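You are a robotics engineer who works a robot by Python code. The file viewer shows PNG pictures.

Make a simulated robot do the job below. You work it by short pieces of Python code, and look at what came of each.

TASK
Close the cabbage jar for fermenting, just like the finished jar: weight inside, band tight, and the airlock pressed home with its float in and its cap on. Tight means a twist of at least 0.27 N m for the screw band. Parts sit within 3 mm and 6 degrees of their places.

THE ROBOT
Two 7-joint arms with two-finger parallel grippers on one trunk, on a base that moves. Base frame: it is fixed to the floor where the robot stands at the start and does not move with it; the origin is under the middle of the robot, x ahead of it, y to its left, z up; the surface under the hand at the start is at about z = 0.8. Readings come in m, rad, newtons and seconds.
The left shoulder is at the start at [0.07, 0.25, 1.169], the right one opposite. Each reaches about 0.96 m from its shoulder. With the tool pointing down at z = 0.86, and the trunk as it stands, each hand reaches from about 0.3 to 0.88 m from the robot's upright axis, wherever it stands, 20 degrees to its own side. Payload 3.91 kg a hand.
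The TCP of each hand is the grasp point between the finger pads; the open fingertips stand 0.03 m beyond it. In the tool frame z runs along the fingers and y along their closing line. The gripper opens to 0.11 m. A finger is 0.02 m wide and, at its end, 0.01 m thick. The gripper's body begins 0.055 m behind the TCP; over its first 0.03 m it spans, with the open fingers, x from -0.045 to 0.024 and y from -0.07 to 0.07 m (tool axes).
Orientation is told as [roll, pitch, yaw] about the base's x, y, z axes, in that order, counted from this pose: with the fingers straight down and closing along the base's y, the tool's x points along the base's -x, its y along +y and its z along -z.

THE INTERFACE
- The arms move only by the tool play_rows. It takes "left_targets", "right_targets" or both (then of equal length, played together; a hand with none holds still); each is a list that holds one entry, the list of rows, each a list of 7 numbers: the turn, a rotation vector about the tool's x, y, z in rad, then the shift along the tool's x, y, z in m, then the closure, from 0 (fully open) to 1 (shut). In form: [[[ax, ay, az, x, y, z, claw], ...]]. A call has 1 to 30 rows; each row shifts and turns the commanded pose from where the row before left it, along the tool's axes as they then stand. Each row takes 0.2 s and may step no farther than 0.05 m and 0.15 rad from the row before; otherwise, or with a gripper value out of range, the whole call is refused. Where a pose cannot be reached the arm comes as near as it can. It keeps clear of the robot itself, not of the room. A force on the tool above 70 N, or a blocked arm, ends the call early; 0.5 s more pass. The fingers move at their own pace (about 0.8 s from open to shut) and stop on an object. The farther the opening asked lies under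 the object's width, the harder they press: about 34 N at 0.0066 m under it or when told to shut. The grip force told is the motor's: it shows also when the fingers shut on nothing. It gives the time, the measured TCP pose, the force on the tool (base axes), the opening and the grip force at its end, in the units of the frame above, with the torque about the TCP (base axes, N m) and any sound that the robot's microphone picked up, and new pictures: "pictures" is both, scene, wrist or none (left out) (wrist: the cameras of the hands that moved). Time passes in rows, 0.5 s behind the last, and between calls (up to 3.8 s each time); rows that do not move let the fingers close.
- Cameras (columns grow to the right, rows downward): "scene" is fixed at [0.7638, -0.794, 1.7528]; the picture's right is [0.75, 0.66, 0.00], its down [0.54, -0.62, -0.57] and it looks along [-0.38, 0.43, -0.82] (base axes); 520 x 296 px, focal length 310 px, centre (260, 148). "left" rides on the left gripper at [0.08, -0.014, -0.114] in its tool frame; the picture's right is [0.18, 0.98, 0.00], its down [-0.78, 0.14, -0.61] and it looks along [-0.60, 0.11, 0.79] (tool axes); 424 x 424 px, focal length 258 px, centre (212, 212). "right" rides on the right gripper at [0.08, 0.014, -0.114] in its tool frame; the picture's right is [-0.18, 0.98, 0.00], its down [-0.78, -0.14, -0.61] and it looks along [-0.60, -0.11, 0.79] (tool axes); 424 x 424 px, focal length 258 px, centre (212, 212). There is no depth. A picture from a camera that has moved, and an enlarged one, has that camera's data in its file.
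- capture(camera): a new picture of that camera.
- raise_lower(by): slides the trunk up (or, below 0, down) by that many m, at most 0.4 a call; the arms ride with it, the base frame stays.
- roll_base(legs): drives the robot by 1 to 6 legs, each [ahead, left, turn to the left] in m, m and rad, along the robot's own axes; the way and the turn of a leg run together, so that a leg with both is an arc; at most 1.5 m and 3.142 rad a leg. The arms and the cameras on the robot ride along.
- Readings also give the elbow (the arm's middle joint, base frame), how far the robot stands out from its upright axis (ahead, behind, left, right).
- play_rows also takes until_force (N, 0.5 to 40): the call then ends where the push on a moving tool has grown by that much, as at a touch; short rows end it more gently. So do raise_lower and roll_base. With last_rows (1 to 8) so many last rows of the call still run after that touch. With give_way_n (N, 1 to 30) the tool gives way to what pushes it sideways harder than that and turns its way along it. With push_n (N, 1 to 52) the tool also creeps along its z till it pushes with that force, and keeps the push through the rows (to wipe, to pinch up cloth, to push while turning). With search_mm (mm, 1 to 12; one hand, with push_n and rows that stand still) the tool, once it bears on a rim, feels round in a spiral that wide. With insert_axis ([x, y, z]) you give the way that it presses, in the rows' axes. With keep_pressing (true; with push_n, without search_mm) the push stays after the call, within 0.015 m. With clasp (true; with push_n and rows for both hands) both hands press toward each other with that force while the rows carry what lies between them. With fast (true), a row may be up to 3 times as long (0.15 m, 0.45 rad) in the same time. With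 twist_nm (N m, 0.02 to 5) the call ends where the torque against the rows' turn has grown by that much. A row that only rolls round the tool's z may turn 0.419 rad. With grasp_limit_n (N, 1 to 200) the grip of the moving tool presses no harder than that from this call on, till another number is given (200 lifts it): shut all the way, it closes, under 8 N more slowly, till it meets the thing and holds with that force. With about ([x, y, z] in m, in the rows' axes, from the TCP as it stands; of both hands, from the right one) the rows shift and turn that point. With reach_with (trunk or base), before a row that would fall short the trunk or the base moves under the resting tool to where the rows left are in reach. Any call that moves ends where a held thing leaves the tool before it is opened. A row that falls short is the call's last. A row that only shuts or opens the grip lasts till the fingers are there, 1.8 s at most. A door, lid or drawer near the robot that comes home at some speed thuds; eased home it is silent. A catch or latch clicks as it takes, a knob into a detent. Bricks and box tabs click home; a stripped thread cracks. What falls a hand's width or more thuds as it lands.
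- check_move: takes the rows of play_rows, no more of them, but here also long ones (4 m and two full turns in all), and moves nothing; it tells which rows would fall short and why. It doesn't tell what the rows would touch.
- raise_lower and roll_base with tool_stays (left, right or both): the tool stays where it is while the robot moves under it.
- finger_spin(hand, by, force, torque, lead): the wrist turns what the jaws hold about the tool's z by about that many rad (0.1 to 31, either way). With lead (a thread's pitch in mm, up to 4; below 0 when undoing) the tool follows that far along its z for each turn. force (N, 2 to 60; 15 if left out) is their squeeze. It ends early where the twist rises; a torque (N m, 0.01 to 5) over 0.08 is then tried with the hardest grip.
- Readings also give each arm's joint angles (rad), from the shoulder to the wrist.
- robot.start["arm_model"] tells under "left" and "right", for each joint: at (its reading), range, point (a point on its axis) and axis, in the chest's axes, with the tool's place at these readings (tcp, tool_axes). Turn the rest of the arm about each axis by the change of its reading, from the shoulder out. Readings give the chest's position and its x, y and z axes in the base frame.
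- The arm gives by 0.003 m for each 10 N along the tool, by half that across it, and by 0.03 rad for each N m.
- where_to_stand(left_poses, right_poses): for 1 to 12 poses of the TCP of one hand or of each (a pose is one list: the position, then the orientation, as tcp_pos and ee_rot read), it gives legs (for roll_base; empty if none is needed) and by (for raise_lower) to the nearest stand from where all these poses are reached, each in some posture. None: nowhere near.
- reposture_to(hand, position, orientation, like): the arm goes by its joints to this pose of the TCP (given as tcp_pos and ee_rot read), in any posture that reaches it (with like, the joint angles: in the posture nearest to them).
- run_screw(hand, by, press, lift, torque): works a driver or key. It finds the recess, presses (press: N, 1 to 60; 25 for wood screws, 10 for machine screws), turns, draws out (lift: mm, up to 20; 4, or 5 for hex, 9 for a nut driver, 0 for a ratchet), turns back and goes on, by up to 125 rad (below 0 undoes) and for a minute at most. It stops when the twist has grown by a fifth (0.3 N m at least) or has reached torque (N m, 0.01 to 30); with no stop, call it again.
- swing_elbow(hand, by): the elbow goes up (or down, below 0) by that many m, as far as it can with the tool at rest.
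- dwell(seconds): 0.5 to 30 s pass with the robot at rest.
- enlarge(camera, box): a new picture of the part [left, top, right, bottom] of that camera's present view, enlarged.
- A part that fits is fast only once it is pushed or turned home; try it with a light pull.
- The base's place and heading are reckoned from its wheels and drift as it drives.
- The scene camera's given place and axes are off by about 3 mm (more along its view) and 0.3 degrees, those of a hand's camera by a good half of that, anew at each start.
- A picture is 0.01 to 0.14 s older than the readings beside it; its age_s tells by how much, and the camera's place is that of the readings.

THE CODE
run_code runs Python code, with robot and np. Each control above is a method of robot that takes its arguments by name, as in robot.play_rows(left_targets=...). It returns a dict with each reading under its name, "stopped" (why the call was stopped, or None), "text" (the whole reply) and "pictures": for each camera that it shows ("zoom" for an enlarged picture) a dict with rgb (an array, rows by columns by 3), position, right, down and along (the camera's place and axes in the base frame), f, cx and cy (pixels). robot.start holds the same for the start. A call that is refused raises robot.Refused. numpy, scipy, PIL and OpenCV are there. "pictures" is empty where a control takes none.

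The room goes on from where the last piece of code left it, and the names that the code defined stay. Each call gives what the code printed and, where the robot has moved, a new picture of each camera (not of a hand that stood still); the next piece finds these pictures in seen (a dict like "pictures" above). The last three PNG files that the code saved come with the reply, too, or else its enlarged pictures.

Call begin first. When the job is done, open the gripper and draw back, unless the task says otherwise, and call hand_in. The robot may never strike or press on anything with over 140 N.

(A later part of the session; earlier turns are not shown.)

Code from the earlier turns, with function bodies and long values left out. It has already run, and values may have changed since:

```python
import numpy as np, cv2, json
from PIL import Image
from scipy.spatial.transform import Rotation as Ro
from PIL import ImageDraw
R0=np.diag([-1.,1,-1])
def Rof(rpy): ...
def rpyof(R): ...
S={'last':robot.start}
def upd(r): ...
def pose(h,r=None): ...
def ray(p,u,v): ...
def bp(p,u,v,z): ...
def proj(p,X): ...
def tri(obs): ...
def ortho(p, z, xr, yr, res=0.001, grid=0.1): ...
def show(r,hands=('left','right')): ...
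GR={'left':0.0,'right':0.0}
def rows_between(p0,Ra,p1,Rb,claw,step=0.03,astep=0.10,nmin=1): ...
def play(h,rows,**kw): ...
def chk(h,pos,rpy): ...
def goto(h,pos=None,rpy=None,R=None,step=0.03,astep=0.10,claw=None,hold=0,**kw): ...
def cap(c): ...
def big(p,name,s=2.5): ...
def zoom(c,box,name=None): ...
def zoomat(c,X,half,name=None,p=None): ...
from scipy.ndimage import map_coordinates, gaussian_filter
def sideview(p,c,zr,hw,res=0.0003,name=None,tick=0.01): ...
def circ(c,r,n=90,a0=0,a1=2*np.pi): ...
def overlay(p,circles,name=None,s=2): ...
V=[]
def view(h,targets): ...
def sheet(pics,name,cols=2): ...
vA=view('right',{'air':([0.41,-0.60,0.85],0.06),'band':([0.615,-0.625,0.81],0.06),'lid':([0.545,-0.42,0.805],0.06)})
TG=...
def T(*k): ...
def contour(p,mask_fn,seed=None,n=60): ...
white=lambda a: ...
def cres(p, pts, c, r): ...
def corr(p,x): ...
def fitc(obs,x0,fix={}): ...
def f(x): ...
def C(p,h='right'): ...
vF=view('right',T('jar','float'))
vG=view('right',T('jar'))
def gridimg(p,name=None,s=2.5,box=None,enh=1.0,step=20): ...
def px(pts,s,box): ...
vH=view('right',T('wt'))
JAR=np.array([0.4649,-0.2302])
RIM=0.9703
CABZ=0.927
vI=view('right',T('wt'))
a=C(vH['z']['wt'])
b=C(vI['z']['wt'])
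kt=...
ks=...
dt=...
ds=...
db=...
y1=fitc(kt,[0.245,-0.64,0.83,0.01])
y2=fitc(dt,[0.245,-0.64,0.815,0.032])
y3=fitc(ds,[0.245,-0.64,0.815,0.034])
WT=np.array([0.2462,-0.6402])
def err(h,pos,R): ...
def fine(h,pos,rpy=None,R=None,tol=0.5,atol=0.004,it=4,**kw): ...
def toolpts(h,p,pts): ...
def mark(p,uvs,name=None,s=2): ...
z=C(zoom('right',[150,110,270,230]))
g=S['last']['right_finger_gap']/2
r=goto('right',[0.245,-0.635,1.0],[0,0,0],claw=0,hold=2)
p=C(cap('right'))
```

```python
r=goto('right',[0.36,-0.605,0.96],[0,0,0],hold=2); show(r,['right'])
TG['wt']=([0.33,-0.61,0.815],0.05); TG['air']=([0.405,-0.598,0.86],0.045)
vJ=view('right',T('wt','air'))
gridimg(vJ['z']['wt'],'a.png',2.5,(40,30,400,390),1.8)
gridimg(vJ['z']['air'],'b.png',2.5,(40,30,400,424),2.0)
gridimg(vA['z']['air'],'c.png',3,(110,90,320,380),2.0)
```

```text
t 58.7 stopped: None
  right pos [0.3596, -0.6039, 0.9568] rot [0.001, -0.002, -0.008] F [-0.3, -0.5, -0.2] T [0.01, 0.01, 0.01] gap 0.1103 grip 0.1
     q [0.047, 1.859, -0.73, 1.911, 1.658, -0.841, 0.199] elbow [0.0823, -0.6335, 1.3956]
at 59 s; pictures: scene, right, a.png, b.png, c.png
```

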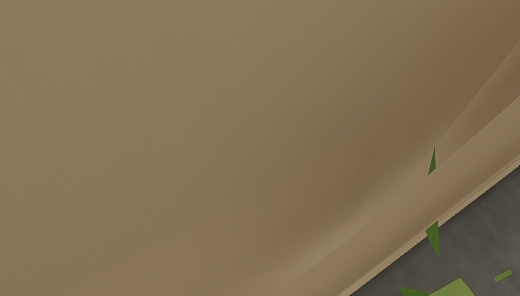

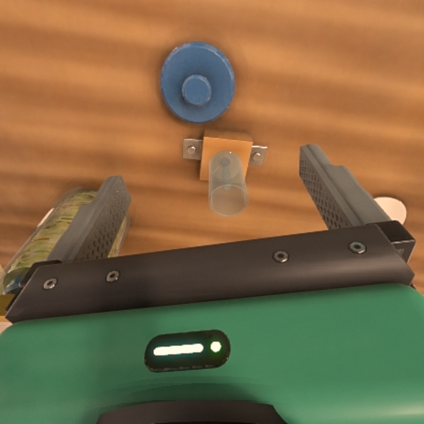

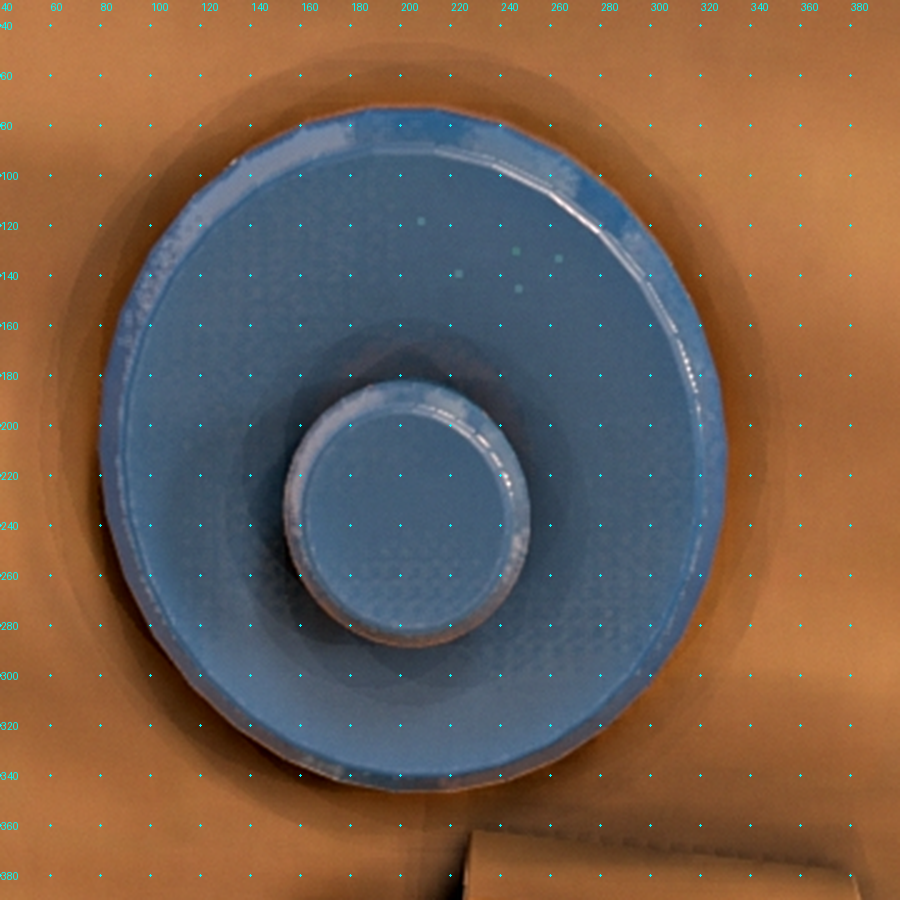

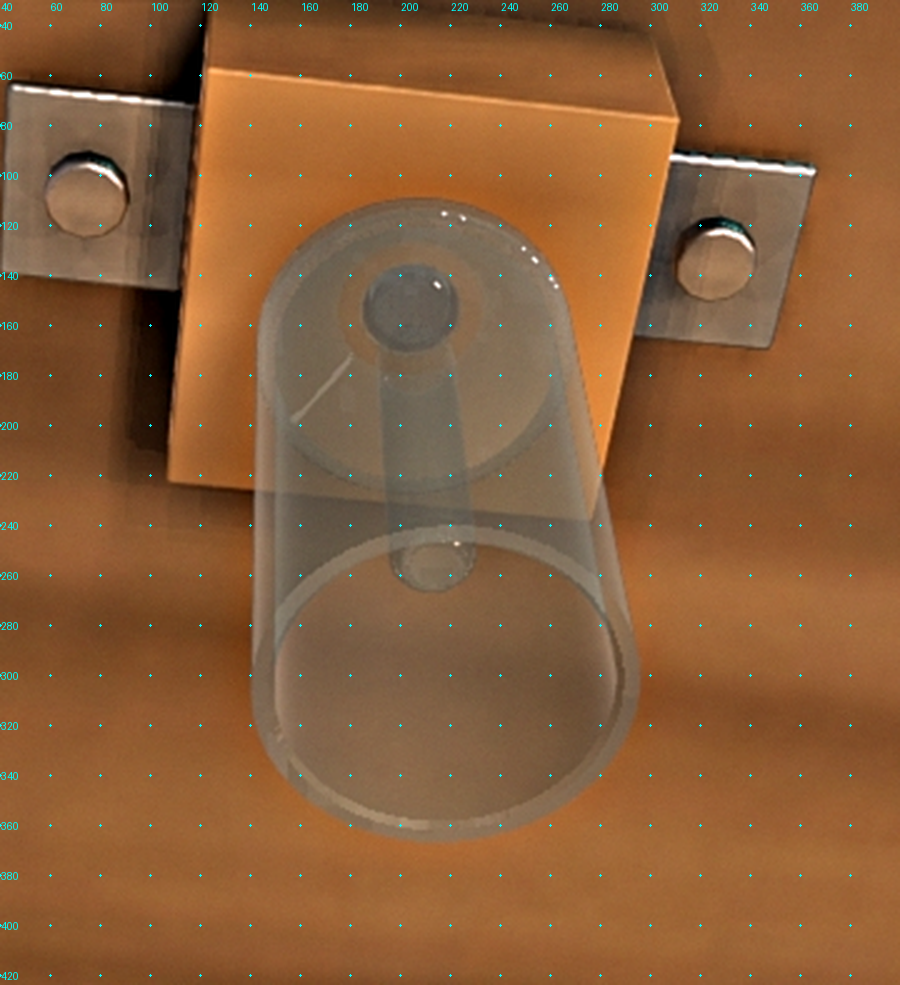

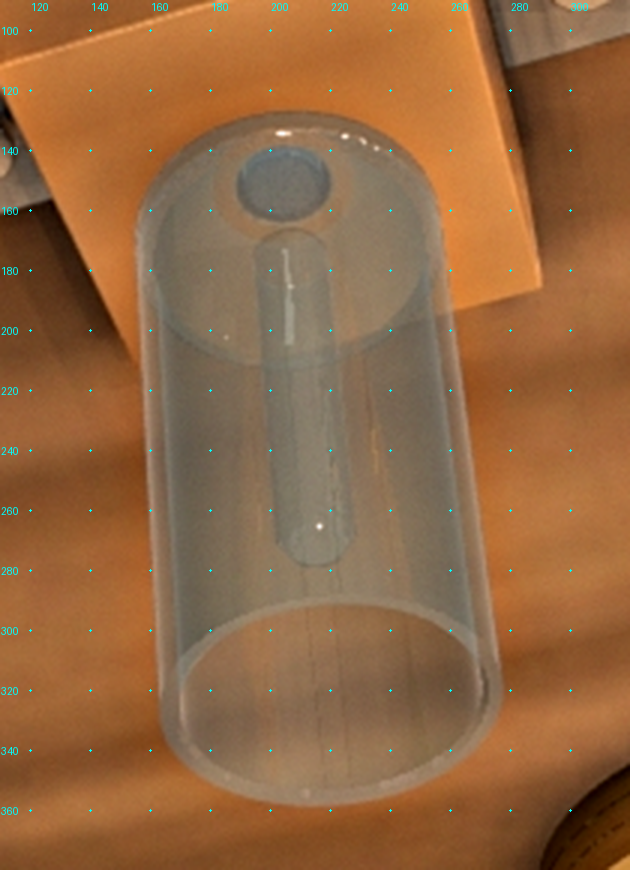

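```python
b=C(vJ['z']['wt'])
print('knob',fitc([(b,px([(300,510),(335,435),(410,405),(485,440),(516,520),(485,600),(412,635),(335,595)],2.5,(40,30)))],[0.33,-0.61,0.8296,0.011],{2:0.8296}))
yw=fitc([(b,px([(99,440),(135,280),(240,160),(400,107),(560,150),(680,290),(727,460),(690,620),(580,745),(430,793),(270,750),(140,610)],2.5,(40,30)))],[0.33,-0.61,0.8108,0.0346],{2:0.8108});print('disc',yw)
a=C(vA['z']['air']); b=C(vJ['z']['air'])
ao=[(a,px([(160,715),(200,775),(315,805),(440,775),(500,690),(460,625),(345,598),(230,622)],3,(110,90))),
    (b,px([(250,690),(300,790),(440,843),(580,795),(640,685),(590,575),(450,524),(310,570)],2.5,(40,30)))]
ya=fitc(ao,[0.405,-0.598,0.9,0.017]);print('air rim',ya)
ai=[(b,px([(273,680),(310,775),(440,826),(565,785),(619,685),(580,590),(450,540),(320,585)],2.5,(40,30)))]
print('air rim in',fitc(ai,ya[0],{2:ya[0][2]}))
ho=[(a,px([(237,186),(283,146),(331,182),(285,221)],3,(110,90))),(b,px([(362,310),(411,264),(459,306),(410,352)],2.5,(40,30)))]
print('hole',fitc(ho,[0.405,-0.598,0.83,0.005]))
print('corner',tri([(a,*px([(541,287)],3,(110,90))[0]),(b,*px([(591,518)],2.5,(40,30))[0])]))
print('pipe',tri([(a,*px([(315,540)],3,(110,90))[0]),(b,*px([(432,560)],2.5,(40,30))[0])]))
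sideview(a,ya[0],(0.79,0.92),0.05,0.0002,'a.png')
r=goto('right',[0.33,-0.61,0.96],[0,0,0],hold=1)
for d in [0,0.001,0.001,0.001,0,-0.001,-0.001,-0.001,0]:
    r=play('right',[[0,0,0,0,d,0,0],[0,0,0,0,0,0,0]]); print(d,r['right_tcp_pos'],r['right_ee_rot'])
```

```text
knob (array([ 0.33156424, -0.61098457,  0.8296    ,  0.0110256 ]), np.float64(0.153443552887111))
disc (array([ 0.33159128, -0.61130855,  0.8108    ,  0.03450125]), np.float64(0.1552754837242721))
air rim (array([ 0.40348256, -0.59693768,  0.89817763,  0.01641401]), np.float64(0.5475333675320629))
air rim in (array([ 0.40272142, -0.59724597,  0.89817763,  0.0147749 ]), np.float64(0.13924913012622736))
hole (array([ 0.40394453, -0.59700954,  0.82731169,  0.00521388]), np.float64(0.5654222488489484))
corner (array([ 0.4337951 , -0.58048517,  0.82739391]), [array([-1.9, -1.4]), array([1.7, 2. ])])
pipe (array([ 0.40412831, -0.59704615,  0.87694982]), [array([-2.1, -1.4]), array([2. , 2.4])])
0 [0.3313, -0.6133, 0.9614] [0.002, 0.001, 0.001]
0.001 [0.3304, -0.6117, 0.9617] [0.002, 0.001, 0.001]
0.001 [0.3304, -0.6117, 0.9619] [0.002, 0.001, 0.001]
0.001 [0.3302, -0.6091, 0.9629] [0.002, 0.001, 0.001]
0 [0.3301, -0.6093, 0.9628] [0.002, 0.001, 0.001]
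-0.001 [0.3301, -0.6093, 0.9628] [0.002, 0.001, 0.001]
-0.001 [0.3304, -0.6119, 0.9622] [0.002, 0.001, 0.001]
-0.001 [0.3299, -0.6141, 0.9628] [0.002, 0.001, 0.001]
0 [0.3299, -0.6141, 0.9627] [0.002, 0.001, 0.001]
at 65 s; pictures: scene, right, a.png
```

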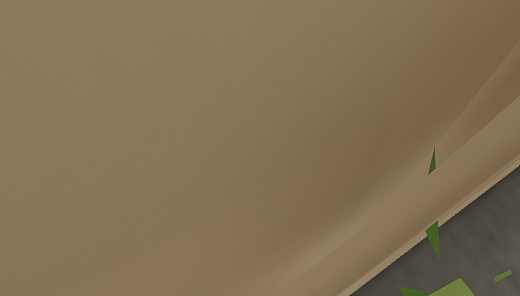

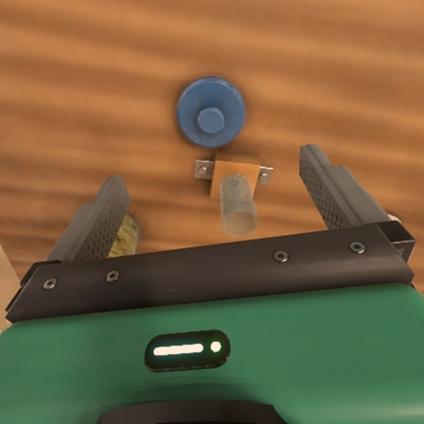

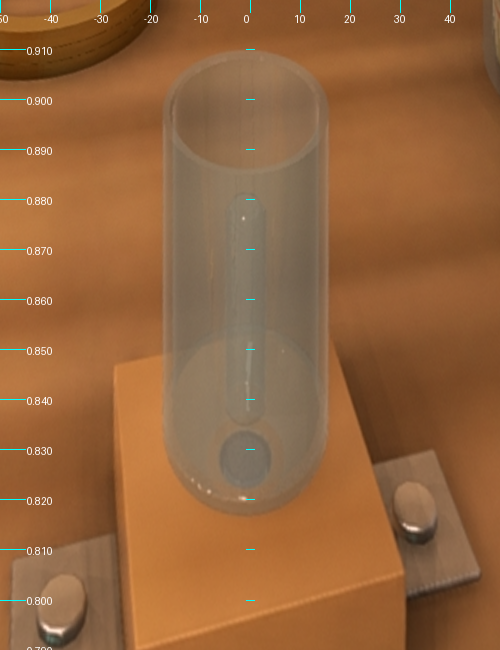

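```python
CMD={'right':(np.array([0.3303,-0.6129,0.9624]),Rof([0.002,0.001,0.001])),'left':pose('left')}
def resync(h): CMD[h]=pose(h)
def integ(h,rows):
    p,R=CMD[h]; p=p.copy();R=R.copy()
    for w in rows:
        p=p+R@np.array(w[3:6]); R=R@Ro.from_rotvec(w[:3]).as_matrix()
    CMD[h]=(p,R)
def play(h,rows,**kw):
    r=None
    for i in range(0,len(rows),30):
        r=upd(robot.play_rows(**{h+'_targets':[rows[i:i+30]]},**kw))
        integ(h,rows[i:i+30])
        if r['stopped'] or 'push_n' in kw or 'give_way_n' in kw: resync(h)
        elif np.linalg.norm(CMD[h][0]-pose(h)[0])>0.006: print('cmd/measured differ',(CMD[h][0]-pose(h)[0]).round(4))
        if r['stopped']: print('STOPPED:',r['stopped']); break
    return r
def goto(h,pos=None,rpy=None,R=None,step=0.03,astep=0.10,claw=None,hold=0,**kw):
    p0,Ra=CMD[h]
    if claw is not None: GR[h]=claw
    p1=p0 if pos is None else np.array(pos,float)
    Rb=R if R is not None else (Ra if rpy is None else Rof(rpy))
    rows=rows_between(p0,Ra,p1,Rb,GR[h],step,astep)
    rows+= [[0,0,0,0,0,0,GR[h]]]*hold
    return play(h,rows,**kw)
def rel(h,d,rv=(0,0,0),**kw):
    p,R=CMD[h]; return goto(h,p+np.array(d),R=Ro.from_rotvec(rv).as_matrix()@R,**kw)
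def fine(h,pos,rpy=None,R=None,tol=0.7,atol=0.006,it=5,g=0.55,**kw):
    R=R if R is not None else Rof(rpy)
    for i in range(it):
        e,a=err(h,pos,R)
        if np.abs(e).max()<tol and np.abs(a).max()<atol: break
        r=rel(h,g*e/1000*(np.abs(e)>tol*0.5),g*a*(np.abs(a)>atol*0.5),hold=1,**kw)
        if r['stopped']: break
    e,a=err(h,pos,R); print('fine',h,'err mm',e.round(1),'rad',a.round(4),'n',i,'cmd-meas',((CMD[h][0]-pose(h)[0])*1000).round(1))
    return S['last']
WT=np.array([0.3316,-0.6111]); AIR=np.array([0.4037,-0.597])
r=goto('right',[*WT,0.90],[0,0,0],claw=0.6)
r=goto('right',[*WT,0.87],[0,0,0],step=0.015,hold=1); show(r,['right'])
fine('right',[*WT,0.87],[0,0,0])
z=C(zoom('right',[150,110,270,230])); g=S['last']['right_finger_gap']/2
mark(z,np.r_[toolpts('right',z,[[sx*0.01,sy*g,zz] for sx in(-1,1) for sy in(-1,1) for zz in (0.03,0.02,0.01,0)]),proj(z,circ([*WT,0.8296],0.0109,40))],'a.png')
```

```text
t 66.4 stopped: None
  right pos [0.332, -0.6113, 0.87] rot [-0.005, 0.004, 0.002] F [0.0, -0.1, 0.7] T [0.0, 0.03, 0.02] gap 0.0445 grip 0.1
     q [-0.04, 1.719, -0.789, 1.838, 1.485, -0.735, 0.248] elbow [0.085, -0.6489, 1.3373]
fine right err mm [-0.4  0.2  0. ] rad [ 0.005 -0.004 -0.002] n 0 cmd-meas [-0.4  0.2  0. ]
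at 66 s; pictures: scene, right, a.png
```

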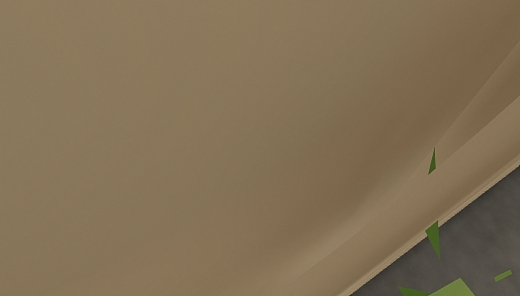

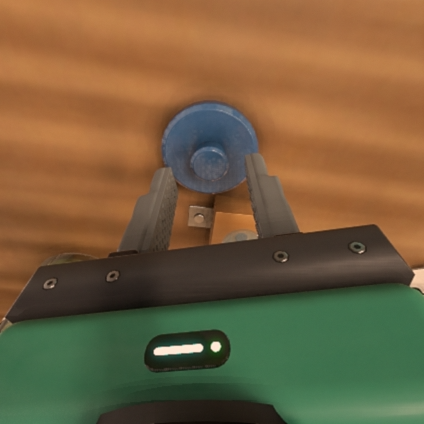

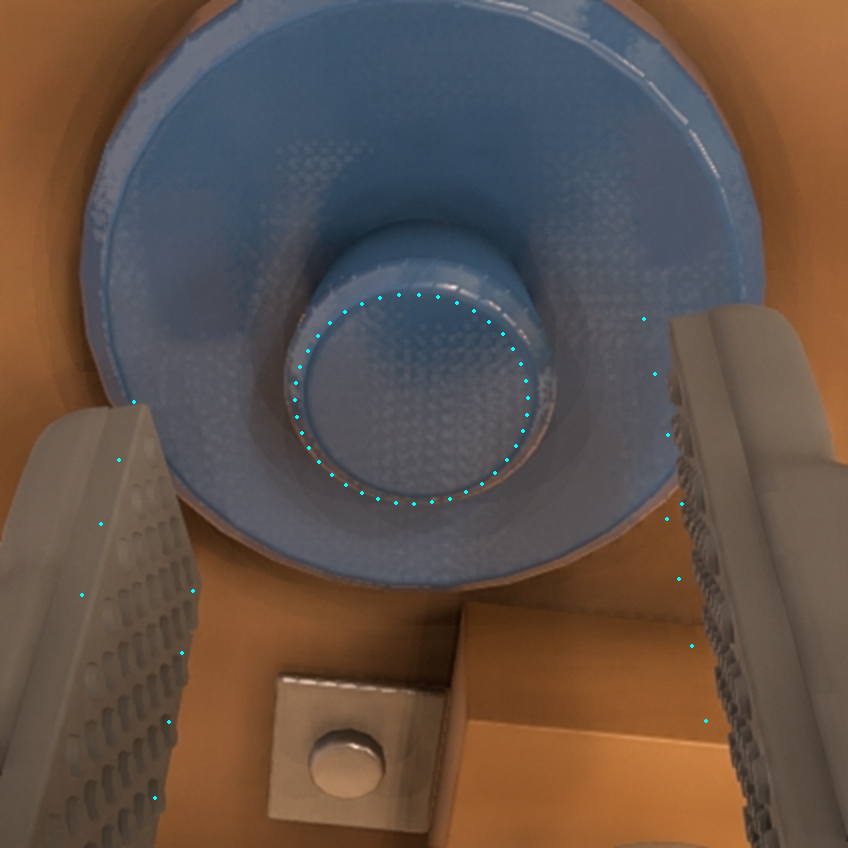

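```python
r=goto('right',[WT[0],WT[1]-0.0007,0.8465],[0,0,0],step=0.005,until_force=5); show(r,['right'])
r=goto('right',claw=1.0,hold=3,grasp_limit_n=25); show(r,['right'])
G0=pose('right')
r=rel('right',[0,0,0.03],step=0.01,hold=3); show(r,['right']); print(r.get('right_mean force'))
z=zoom('right',[130,100,290,260]); gridimg(z,'a.png',2,None,1.5)
```

```text
t 67.8 stopped: None
  right pos [0.3317, -0.6114, 0.8482] rot [-0.007, 0.003, 0.003] F [-0.5, -0.2, 0.1] T [0.02, 0.03, -0.02] gap 0.0445 grip 0.1
     q [-0.051, 1.66, -0.785, 1.798, 1.44, -0.74, 0.251] elbow [0.0876, -0.6497, 1.3139]
t 69.5 stopped: None
  right pos [0.3312, -0.6114, 0.8484] rot [-0.009, 0.001, 0.003] F [-0.7, 0.5, 0.8] T [0.06, 0.02, 0.03] gap 0.0248 grip 20.2
     q [-0.051, 1.662, -0.787, 1.799, 1.438, -0.737, 0.255] elbow [0.084, -0.6506, 1.3177]
t 70.9 stopped: None
  right pos [0.3318, -0.6116, 0.8772] rot [-0.009, 0.001, 0.003] F [0.8, 0.1, -1.6] T [0.01, -0.02, 0.02] gap 0.0248 grip 20.5
     q [-0.037, 1.742, -0.796, 1.85, 1.497, -0.728, 0.246] elbow [0.0875, -0.6492, 1.3475]
[-0.12, -0.19, -1.04]
at 71 s; pictures: scene, right, a.png
```

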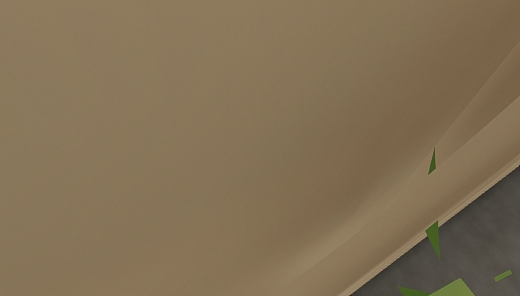

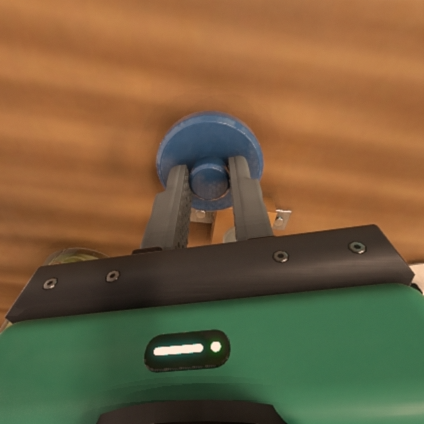

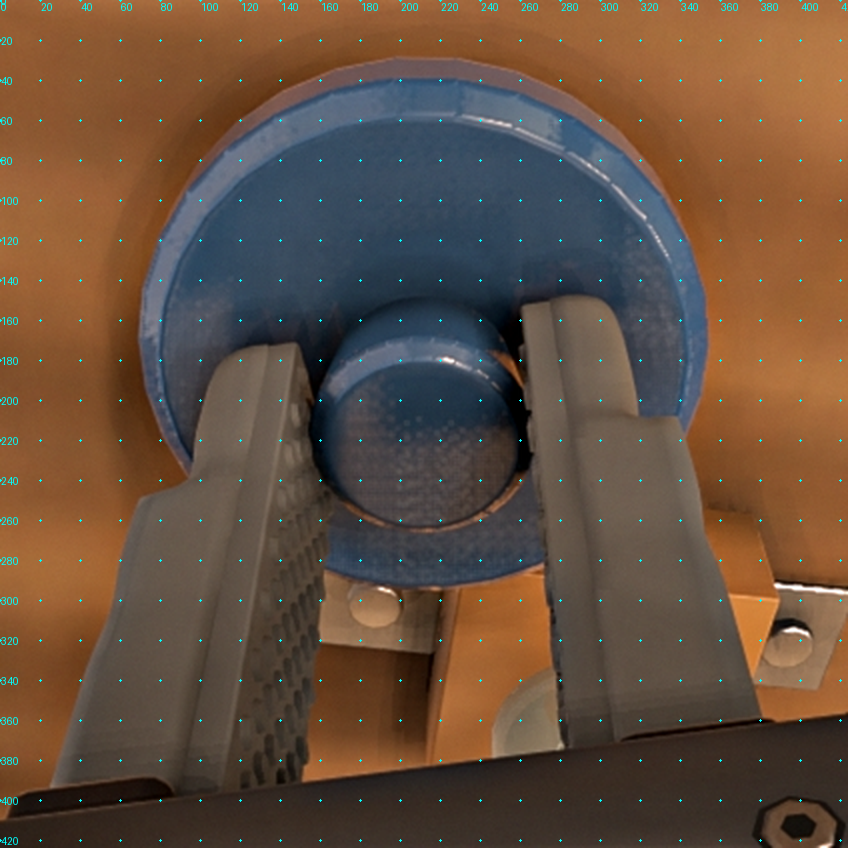

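```python
def intool(p,h='right',r=None):
    # picture with its camera expressed in a frame at the TCP with base-like axes for rpy=0 (z up)
    t,R=pose(h,r); M=R0@R.T; q=dict(p)
    q['position']=M@(np.array(p['position'])-t)
    for k in('right','down','along'): q[k]=M@np.array(p[k])
    return q
zt=intool(C(z))
print('disc',fitc([(zt,px([(139,330),(175,210),(280,115),(420,78),(560,110),(670,205),(708,330),(165,430),(430,589)],2,(0,0)))],[0,0,-0.037,0.0345],{3:0.03455}))
print('knob',fitc([(zt,px([(325,445),(355,385),(422,361),(490,385),(520,440),(490,503),(425,526),(355,503)],2,(0,0)))],[0,0,-0.018,0.011],{2:-0.0186}))
r=goto('right',[WT[0],WT[1],1.08],[0,0,0])
r=goto('right',[JAR[0]+0.06,JAR[1],1.09],[0,0,0],hold=2); show(r,['right'])
TG['jar']=([*JAR,0.955],0.055)
vK=view('right',T('jar'))
overlay(C(vK['z']['jar']),[([*JAR,RIM],0.0373),([*JAR,RIM],0.042),([*JAR,CABZ],0.0407)],'a.png')
```

```text
disc (array([ 0.00028793, -0.00119038, -0.03743111,  0.03455   ]), np.float64(0.1403984150928707))
knob (array([ 0.00030342, -0.00139367, -0.0186    ,  0.01081692]), np.float64(0.05755733273078837))
t 77.2 stopped: None
  right pos [0.5239, -0.2277, 1.0893] rot [-0.005, 0.0, 0.003] F [-0.8, -0.6, -2.0] T [-0.01, 0.01, 0.0] gap 0.0248 grip 20.6
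     q [-0.939, 2.473, 0.717, 2.002, 1.881, -1.019, 1.031] elbow [0.34, -0.4886, 1.4711]
at 77 s; pictures: scene, right, a.png
```

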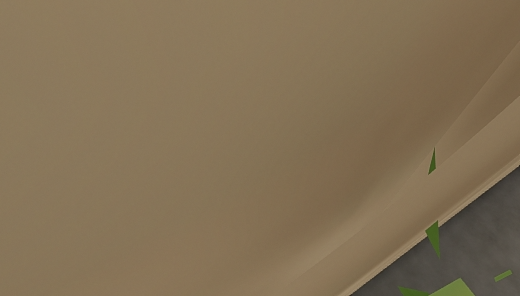

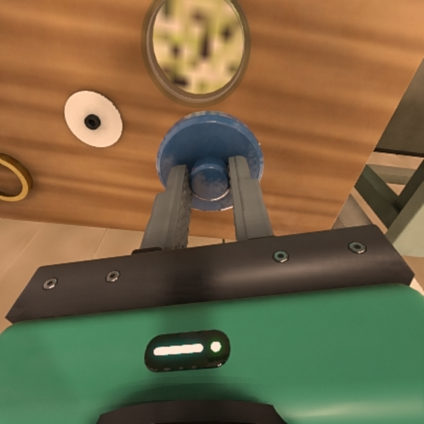

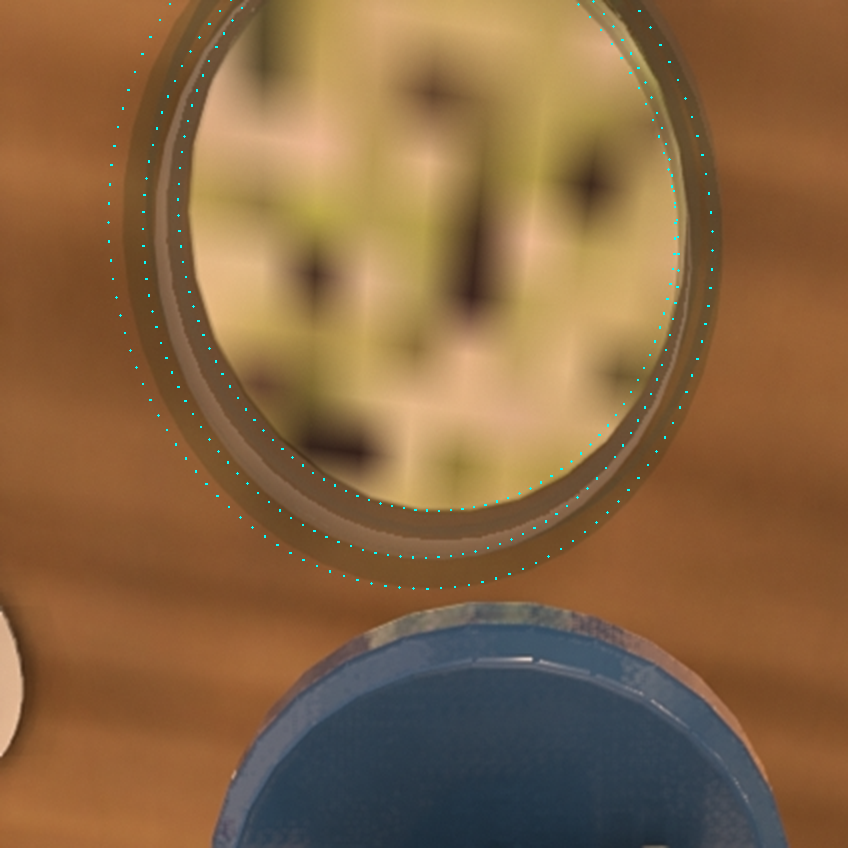

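```python
rr=robot.enlarge(camera='right',box=[130,100,290,260]); print(rr.keys()); print(rr['text'])
rc=robot.capture(camera='right'); print(rc.keys()); print(rc['text'])
def mount(p,t,R): return R.T@(np.array(p['position'])-t), R.T@np.stack([p['right'],p['down'],p['along']],1)
for v in V:
    m,B=mount(v['p'],v['t'],v['R']); print(m.round(4),Ro.from_matrix(B).as_rotvec().round(4), (v['p']['position']-list(v['z'].values())[0]['position']).round(4))
print(mount(rr['pictures']['zoom'],*pose('right')))
print(mount(robot.start['pictures']['right'],*pose('right',robot.start)))
```

```text
dict_keys(['stopped', 'text', '2.65 times; it has an f, cx and cy of its own', 'pictures'])
2.65 times; it has an f, cx and cy of its own
dict_keys(['stopped', 'text', 'taken', 'pictures'])
taken
[ 0.0802  0.0144 -0.1144] [-0.4841 -0.5782  1.6778] [0. 0. 0.]
[ 0.0801  0.0148 -0.1136] [-0.4807 -0.5764  1.6791] [0. 0. 0.]
[ 0.0796  0.0142 -0.115 ] [-0.4823 -0.5784  1.6778] [0. 0. 0.]
[ 0.0805  0.0127 -0.1127] [-0.4813 -0.5761  1.6778] [0. 0. 0.]
[ 0.0815  0.0137 -0.1136] [-0.4804 -0.578   1.6784] [0. 0. 0.]
[ 0.0795  0.0149 -0.1134] [-0.4827 -0.5808  1.6796] [0. 0. 0.]
[ 0.0795  0.0128 -0.1136] [-0.4834 -0.5781  1.6764] [0. 0. 0.]
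[ 0.0786  0.0136 -0.1152] [-0.4852 -0.5788  1.677 ] [0. 0. 0.]
[ 0.0794  0.0131 -0.1135] [-0.4821 -0.5786  1.6775] [0. 0. 0.]
[ 0.0796  0.0133 -0.114 ] [-0.4831 -0.5766  1.6769] [0. 0. 0.]
[ 0.0799  0.015  -0.1129] [-0.4813 -0.5782  1.6799] [0. 0. 0.]
(array([ 0.07985374,  0.01497544, -0.11287629]), array([[-1.80051799e-01, -7.75587909e-01, -6.05057676e-01],
       [ 9.83678976e-01, -1.41605139e-01, -1.11075267e-01],
       [ 4.81631634e-04, -6.15199667e-01,  7.88365229e-01]]))
(array([ 0.07958606,  0.01409349, -0.11388596]), array([[-1.78284111e-01, -7.76159212e-01, -6.04891598e-01],
       [ 9.84022716e-01, -1.40561559e-01, -1.09493791e-01],
       [-1.59774561e-05, -6.14740869e-01,  7.88790901e-01]]))
at 77 s; pictures: 119_zoom.png
```

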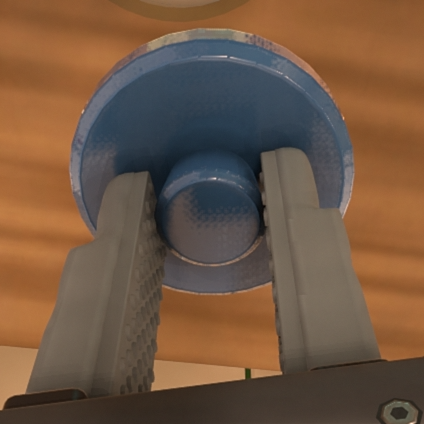

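```python
ms=[mount(v['p'],v['t'],v['R']) for v in V]
MNT={'right':(np.mean([m for m,B in ms],0),Ro.from_matrix([B for m,B in ms]).mean().as_matrix())}
print(MNT)
def cpose(p,h='right'):   # p: uncorrected picture
    m,B=MNT[h]; Bw=Ro.from_matrix(np.stack([p['right'],p['down'],p['along']],1)).as_matrix()
    R=Bw@B.T; return np.array(p['position'])-R@m,R
def intool(p,h='right'):  # p: uncorrected picture -> corrected camera in z-up tool frame
    t,R=cpose(p,h); M=R0@R.T; p=C(p,h); q=dict(p)
    q['position']=M@(np.array(p['position'])-t)
    for k in('right','down','along'): q[k]=M@np.array(p[k])
    return q
def held(p,off,h='right'):
    t,R=cpose(p,h); return t+R@R0@np.array(off)
zt=intool(z)
yd=fitc([(zt,px([(139,330),(175,210),(280,115),(420,78),(560,110),(670,205),(708,330),(165,430),(430,589)],2,(0,0)))],[0,0,-0.037,0.0345],{3:0.03455});print('disc',yd)
def edgefit(p,c,r,arcs=((0,360),),w=0.0025,sign=0,fix=(2,3),n=72,iters=2,chan=None):
    # refine a horizontal circle on picture edges; sign=+1: brighter outside
    img=gaussian_filter(p['rgb'].astype(float),(0.8,0.8,0)); y=np.r_[c,r]
    for it in range(iters):
        pts=[]
        for a0,a1 in arcs:
            for a in np.radians(np.arange(a0,a1,360/n)):
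                s=np.linspace(-w,w,61)/(1+it); P=np.stack([y[0]+(y[3]+s)*np.cos(a),y[1]+(y[3]+s)*np.sin(a),np.full(61,y[2])],-1)
                uv=proj(p,P)
                if uv.min()<2 or uv.max()>421: continue
                v=np.stack([map_coordinates(img[...,k],[uv[:,1]-0.5,uv[:,0]-0.5],order=1) for k in range(3)],1)
                g=np.gradient(v,axis=0)
                if chan is not None: sc=g@np.array(chan); sc=sc*sign if sign else np.abs(sc)
                else: sc=np.linalg.norm(g,axis=1) if sign==0 else sign*g.sum(1)
                i=sc.argmax()
                if 1<i<59: pts.append(uv[i])
        y,e=fitc([(p,np.array(pts))],y,{k:y[k] for k in fix})
    return y,e,np.array(pts)
for v in (vF,vG,vK):
    y,e,pts=edgefit(C(v['z']['jar']),[*JAR,CABZ],0.0407,sign=-1,w=0.003); print('cab',y.round(4),e,len(pts))
r=goto('right',[JAR[0]+0.02,JAR[1],1.06],[0,0,0],hold=2); show(r,['right'])
vL=view('right',T('jar')); print(cpose(vL['p'])[0])
overlay(C(vL['z']['jar']),[([*JAR,RIM],0.0373),([*JAR,RIM],0.042),([*JAR,CABZ],0.0407)],'a.png')
```

```text
{'right': (array([ 0.07986182,  0.01386322, -0.11381178]), array([[-1.78125201e-01, -7.75412465e-01, -6.05810962e-01],
       [ 9.84007800e-01, -1.40209477e-01, -1.09863332e-01],
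       [ 2.48958813e-04, -6.15692140e-01,  7.87986756e-01]]))}
disc (array([-0.00073538, -0.00019081, -0.03692628,  0.03455   ]), np.float64(0.13983489726911613))
cab [ 0.4654 -0.2295  0.927   0.0407] 0.2164747729380561 69
cab [ 0.4643 -0.2299  0.927   0.0407] 0.4147058811199805 69
cab [ 0.4652 -0.2283  0.927   0.0407] 0.20234003411927806 55
t 78.2 stopped: None
  right pos [0.4851, -0.2278, 1.0584] rot [-0.005, 0.0, 0.003] F [0.7, 0.5, -1.1] T [0.04, 0.0, -0.04] gap 0.0248 grip 21.1
     q [-0.948, 2.463, 0.66, 2.117, 1.777, -0.942, 1.148] elbow [0.3394, -0.4914, 1.4663]
[ 0.48562168 -0.22778184  1.05873299]
at 78 s; pictures: scene, right, a.png
```

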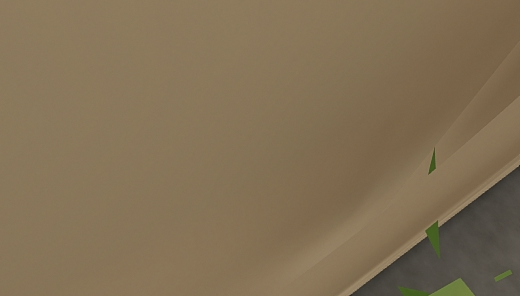

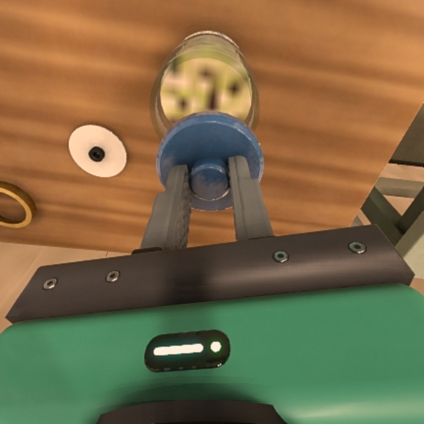

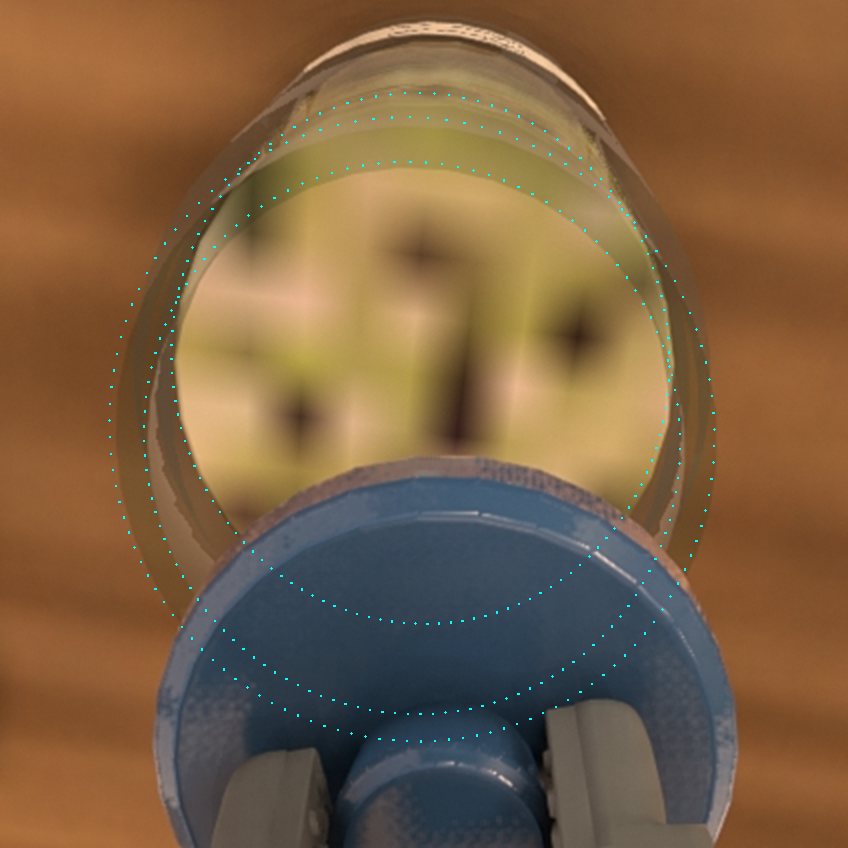

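```python
JAR=np.array([0.4652,-0.2297])
OFFW=np.array([-0.0007,-0.0002,-0.0372])
r=goto('right',[JAR[0]+0.0007,JAR[1]-0.001,1.025],[0,0,0],step=0.012,hold=2); show(r,['right'])
vL=view('right',T('jar')); print(cpose(vL['p'])[0], held(vL['p'],OFFW))
y,e,pts=edgefit(C(vL['z']['jar']),[*JAR,RIM],0.0373,arcs=((110,250),),sign=-1,w=0.002); print('rim',y.round(4),e,len(pts))
overlay(C(vL['z']['jar']),[([*JAR,RIM],0.0373),([*JAR,RIM],0.042),([*JAR,CABZ],0.0407)],'a.png')
```

```text
t 79.4 stopped: None
  right pos [0.4636, -0.2299, 1.0239] rot [-0.005, 0.0, 0.003] F [0.5, 1.3, -0.5] T [0.02, -0.02, 0.03] gap 0.0248 grip 19.9
     q [-0.997, 2.475, 0.611, 2.164, 1.663, -0.869, 1.244] elbow [0.3494, -0.4886, 1.4551]
[ 0.46377089 -0.22823054  1.02296513] [ 0.46306758 -0.22865504  0.98576708]
rim [ 0.464  -0.2285  0.9703  0.0373] 0.14725348896013105 27
at 79 s; pictures: scene, right, a.png
```

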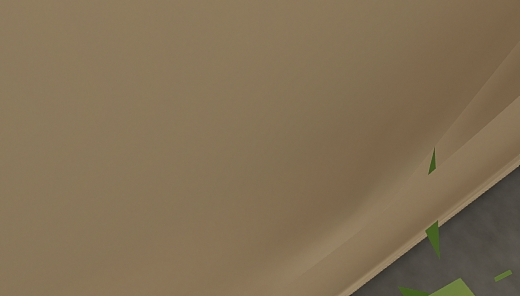

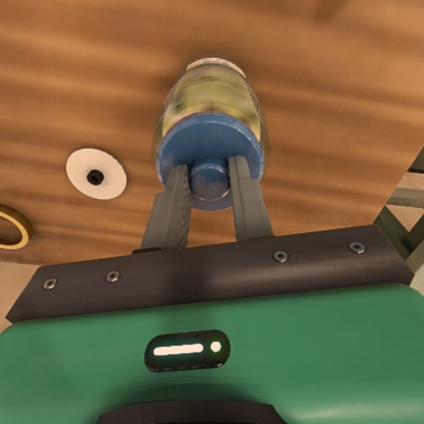

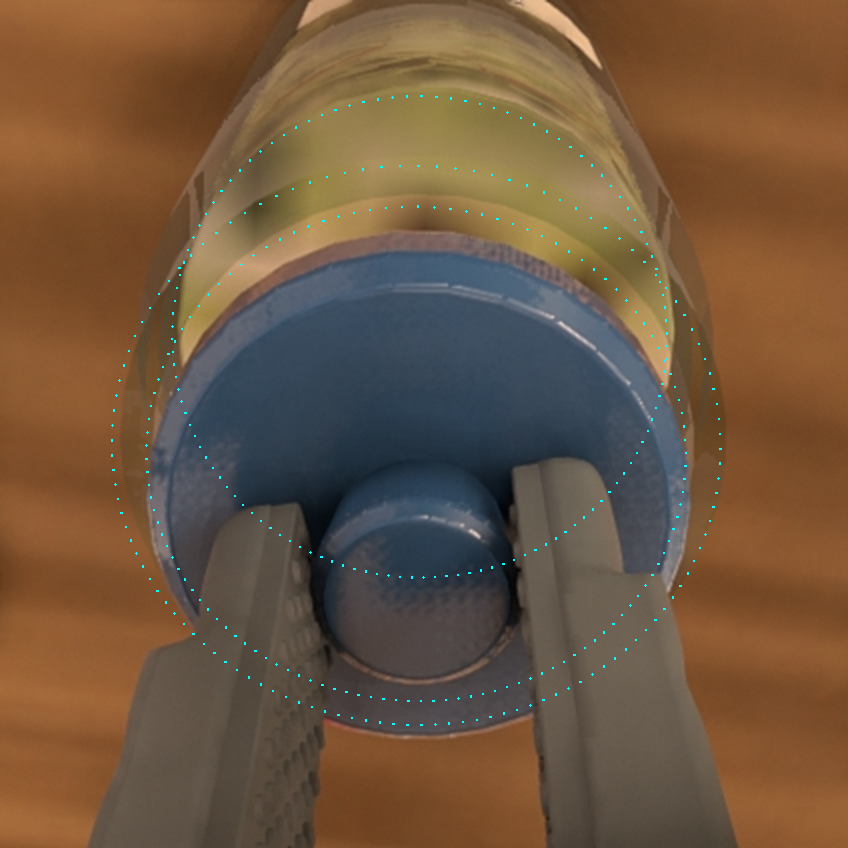

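```python
r=rel('right',[0.0005,0,-0.035],step=0.004,until_force=4,hold=2); show(r,['right'])
vL=view('right',T('jar')); print(cpose(vL['p'])[0], held(vL['p'],OFFW))
y,e,pts=edgefit(C(vL['z']['jar']),[*JAR,RIM],0.0373,arcs=((110,250),),sign=-1,w=0.002); print('rim',y.round(4),e,len(pts))
overlay(C(vL['z']['jar']),[([*JAR,RIM],0.0373),([*JAR,RIM],0.042),([*JAR,CABZ],0.0407)],'a.png')
```

```text
t 81.8 stopped: None
  right pos [0.4645, -0.2306, 0.9882] rot [-0.005, 0.0, 0.003] F [-0.1, 0.0, -0.8] T [0.01, 0.01, -0.01] gap 0.0248 grip 20.6
     q [-1.07, 2.501, 0.585, 2.136, 1.587, -0.815, 1.288] elbow [0.3645, -0.4783, 1.4353]
[ 0.46532937 -0.23096878  0.99001108] [ 0.46464761 -0.23139073  0.9528126 ]
rim [ 0.4651 -0.2302  0.9703  0.0373] 0.35070187294190786 27
at 82 s; pictures: scene, right, a.png
```

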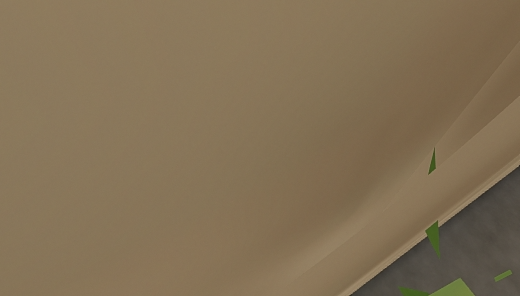

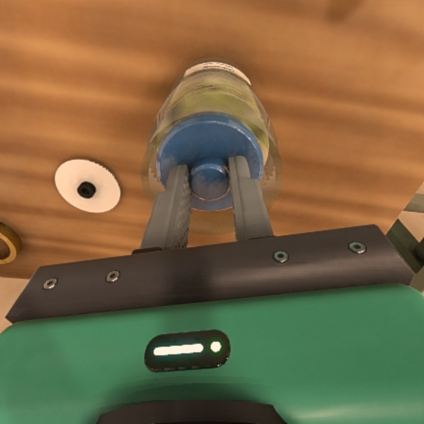

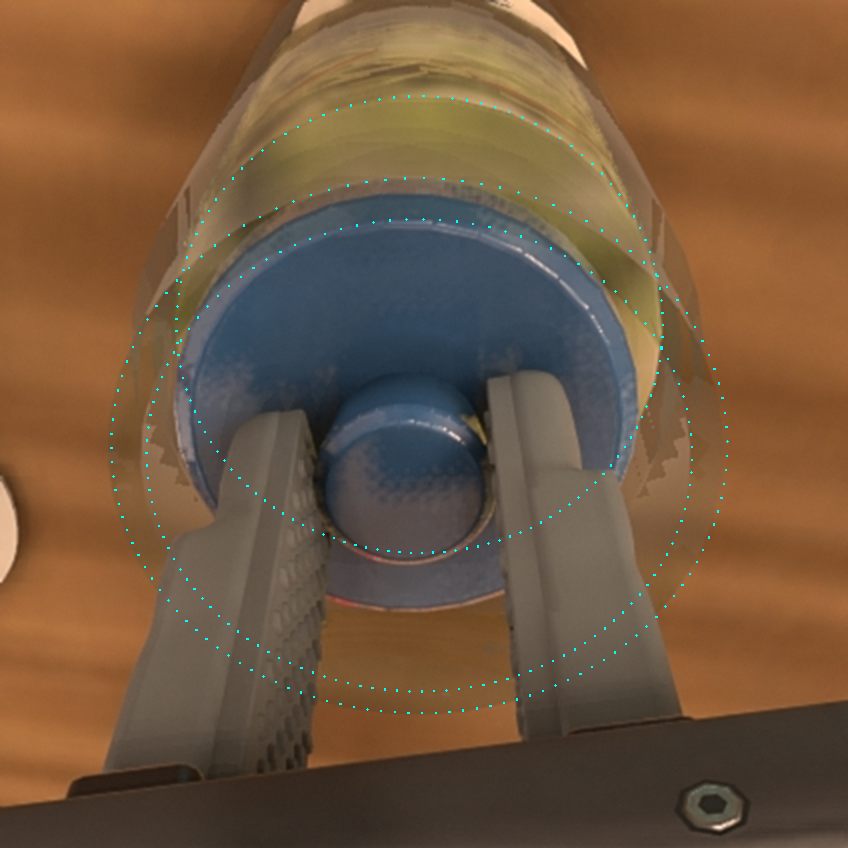

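```python
r=rel('right',[0.0005,0.001,-0.006],step=0.003,until_force=4)
r=rel('right',[0,0,-0.016],step=0.0015,until_force=3); show(r,['right'])
r=upd(robot.dwell(seconds=1)); print(r.get('right_mean force'),r['right_tcp_pos'])
vL=view('right',T('jar')); print(cpose(vL['p'])[0], held(vL['p'],OFFW))
y,e,pts=edgefit(C(vL['z']['jar']),[*JAR,RIM],0.042,arcs=((-100,100),),sign=1,w=0.002,chan=(1,0,-1)); print('rim',y.round(4),e,len(pts))
overlay(C(vL['z']['jar']),[([*JAR,RIM],0.0373),([*JAR,RIM],0.042),([*JAR,CABZ],0.0407)],'a.png')
```

```text
STOPPED: stopped in row 9 (right hand): the force on the tool changed by as much as was asked; the commanded pose now lies on the row's line, as far along as the tool got
t 85.0 stopped: stopped in row 9 (right hand): the force on the tool changed by as much as was asked; the commanded pose now lies on the row's line, as far along as the tool got
  right pos [0.4653, -0.2294, 0.9742] rot [-0.005, -0.001, 0.003] F [-0.3, -0.8, -0.7] T [0.03, 0.02, 0.0] gap 0.0248 grip 20.7
     q [-1.108, 2.519, 0.579, 2.117, 1.555, -0.791, 1.307] elbow [0.3736, -0.4742, 1.4264]
[-0.3, -0.21, -0.05] [0.4653, -0.2294, 0.9742]
[ 0.4663026  -0.22841649  0.97301542] [ 0.46558142 -0.22880861  0.93581736]
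rim [ 0.4656 -0.2297  0.9703  0.042 ] 0.4578943237541357 32
at 86 s; pictures: scene, right, a.png
```

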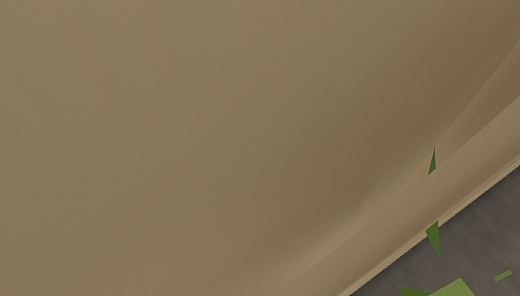

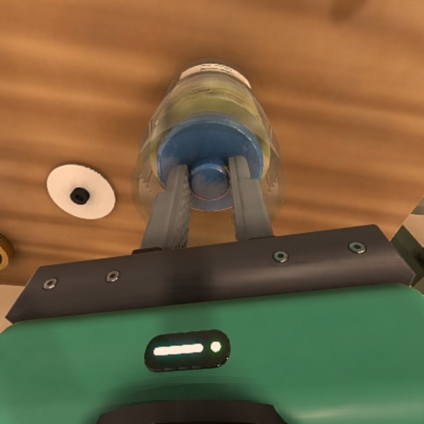

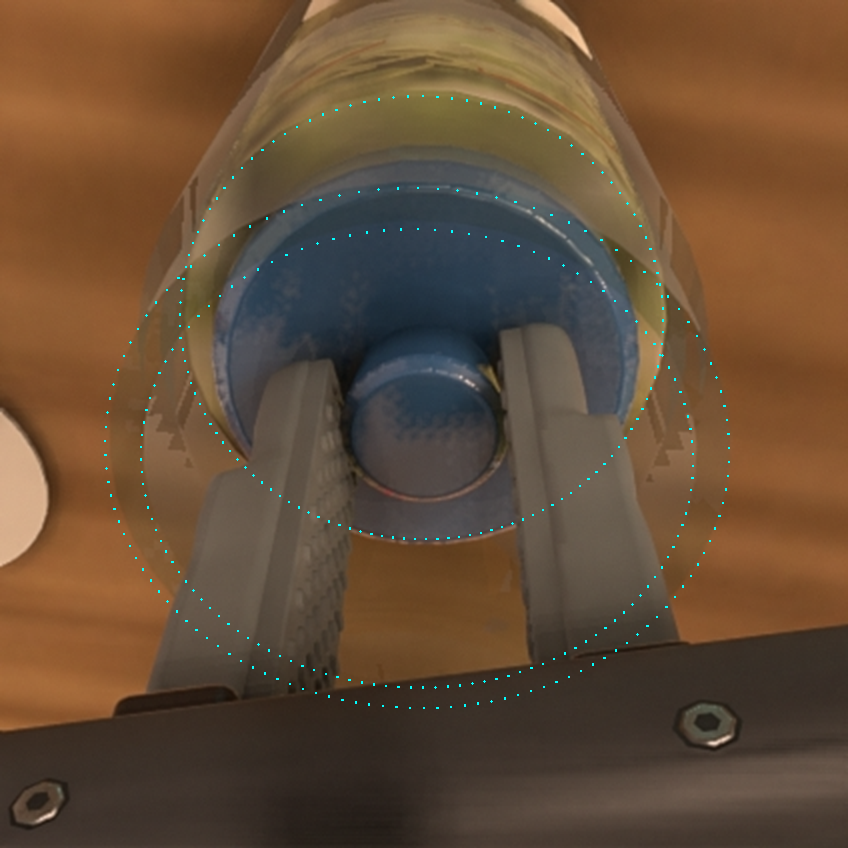

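```python
r=goto('right',claw=0.715,hold=3); show(r,['right'])
r=rel('right',[0,0,0.04],step=0.006,until_force=5)
r=goto('right',[JAR[0]+0.03,JAR[1],1.08],[0,0,0],claw=0.3,hold=2); show(r,['right'])
vL=view('right',T('jar')); p=C(vL['z']['jar'])
y,e,pts=edgefit(p,[*JAR,RIM],0.0373,sign=0,w=0.002); print('rim',y.round(4),e,len(pts))
y2,e,pts=edgefit(p,[*JAR,0.9364],0.0345,sign=1,w=0.003,chan=(1,0,-1)); print('disc',y2.round(4),e,len(pts))
overlay(p,[(y[:3],0.0373),(y[:3],0.042),(y2[:3],0.0345)],'a.png')
```

```text
t 87.0 stopped: None
  right pos [0.466, -0.2294, 0.9728] rot [-0.005, 0.0, 0.003] F [0.1, -0.6, 0.2] T [0.02, -0.01, -0.02] gap 0.0319 grip 0.0
     q [-1.108, 2.517, 0.578, 2.117, 1.557, -0.791, 1.306] elbow [0.3721, -0.4724, 1.4271]
t 90.2 stopped: None
  right pos [0.4949, -0.228, 1.0798] rot [-0.002, 0.004, 0.003] F [0.7, 0.3, 0.2] T [0.0, 0.01, 0.02] gap 0.0773 grip 0.1
     q [-0.911, 2.466, 0.67, 2.087, 1.847, -0.969, 1.091] elbow [0.3345, -0.4865, 1.4767]
rim [ 0.4666 -0.2299  0.9703  0.0373] 0.34084863110147623 65
disc [ 0.4668 -0.2293  0.9364  0.0345] 0.3676602936311344 72
at 90 s; pictures: scene, right, a.png
```

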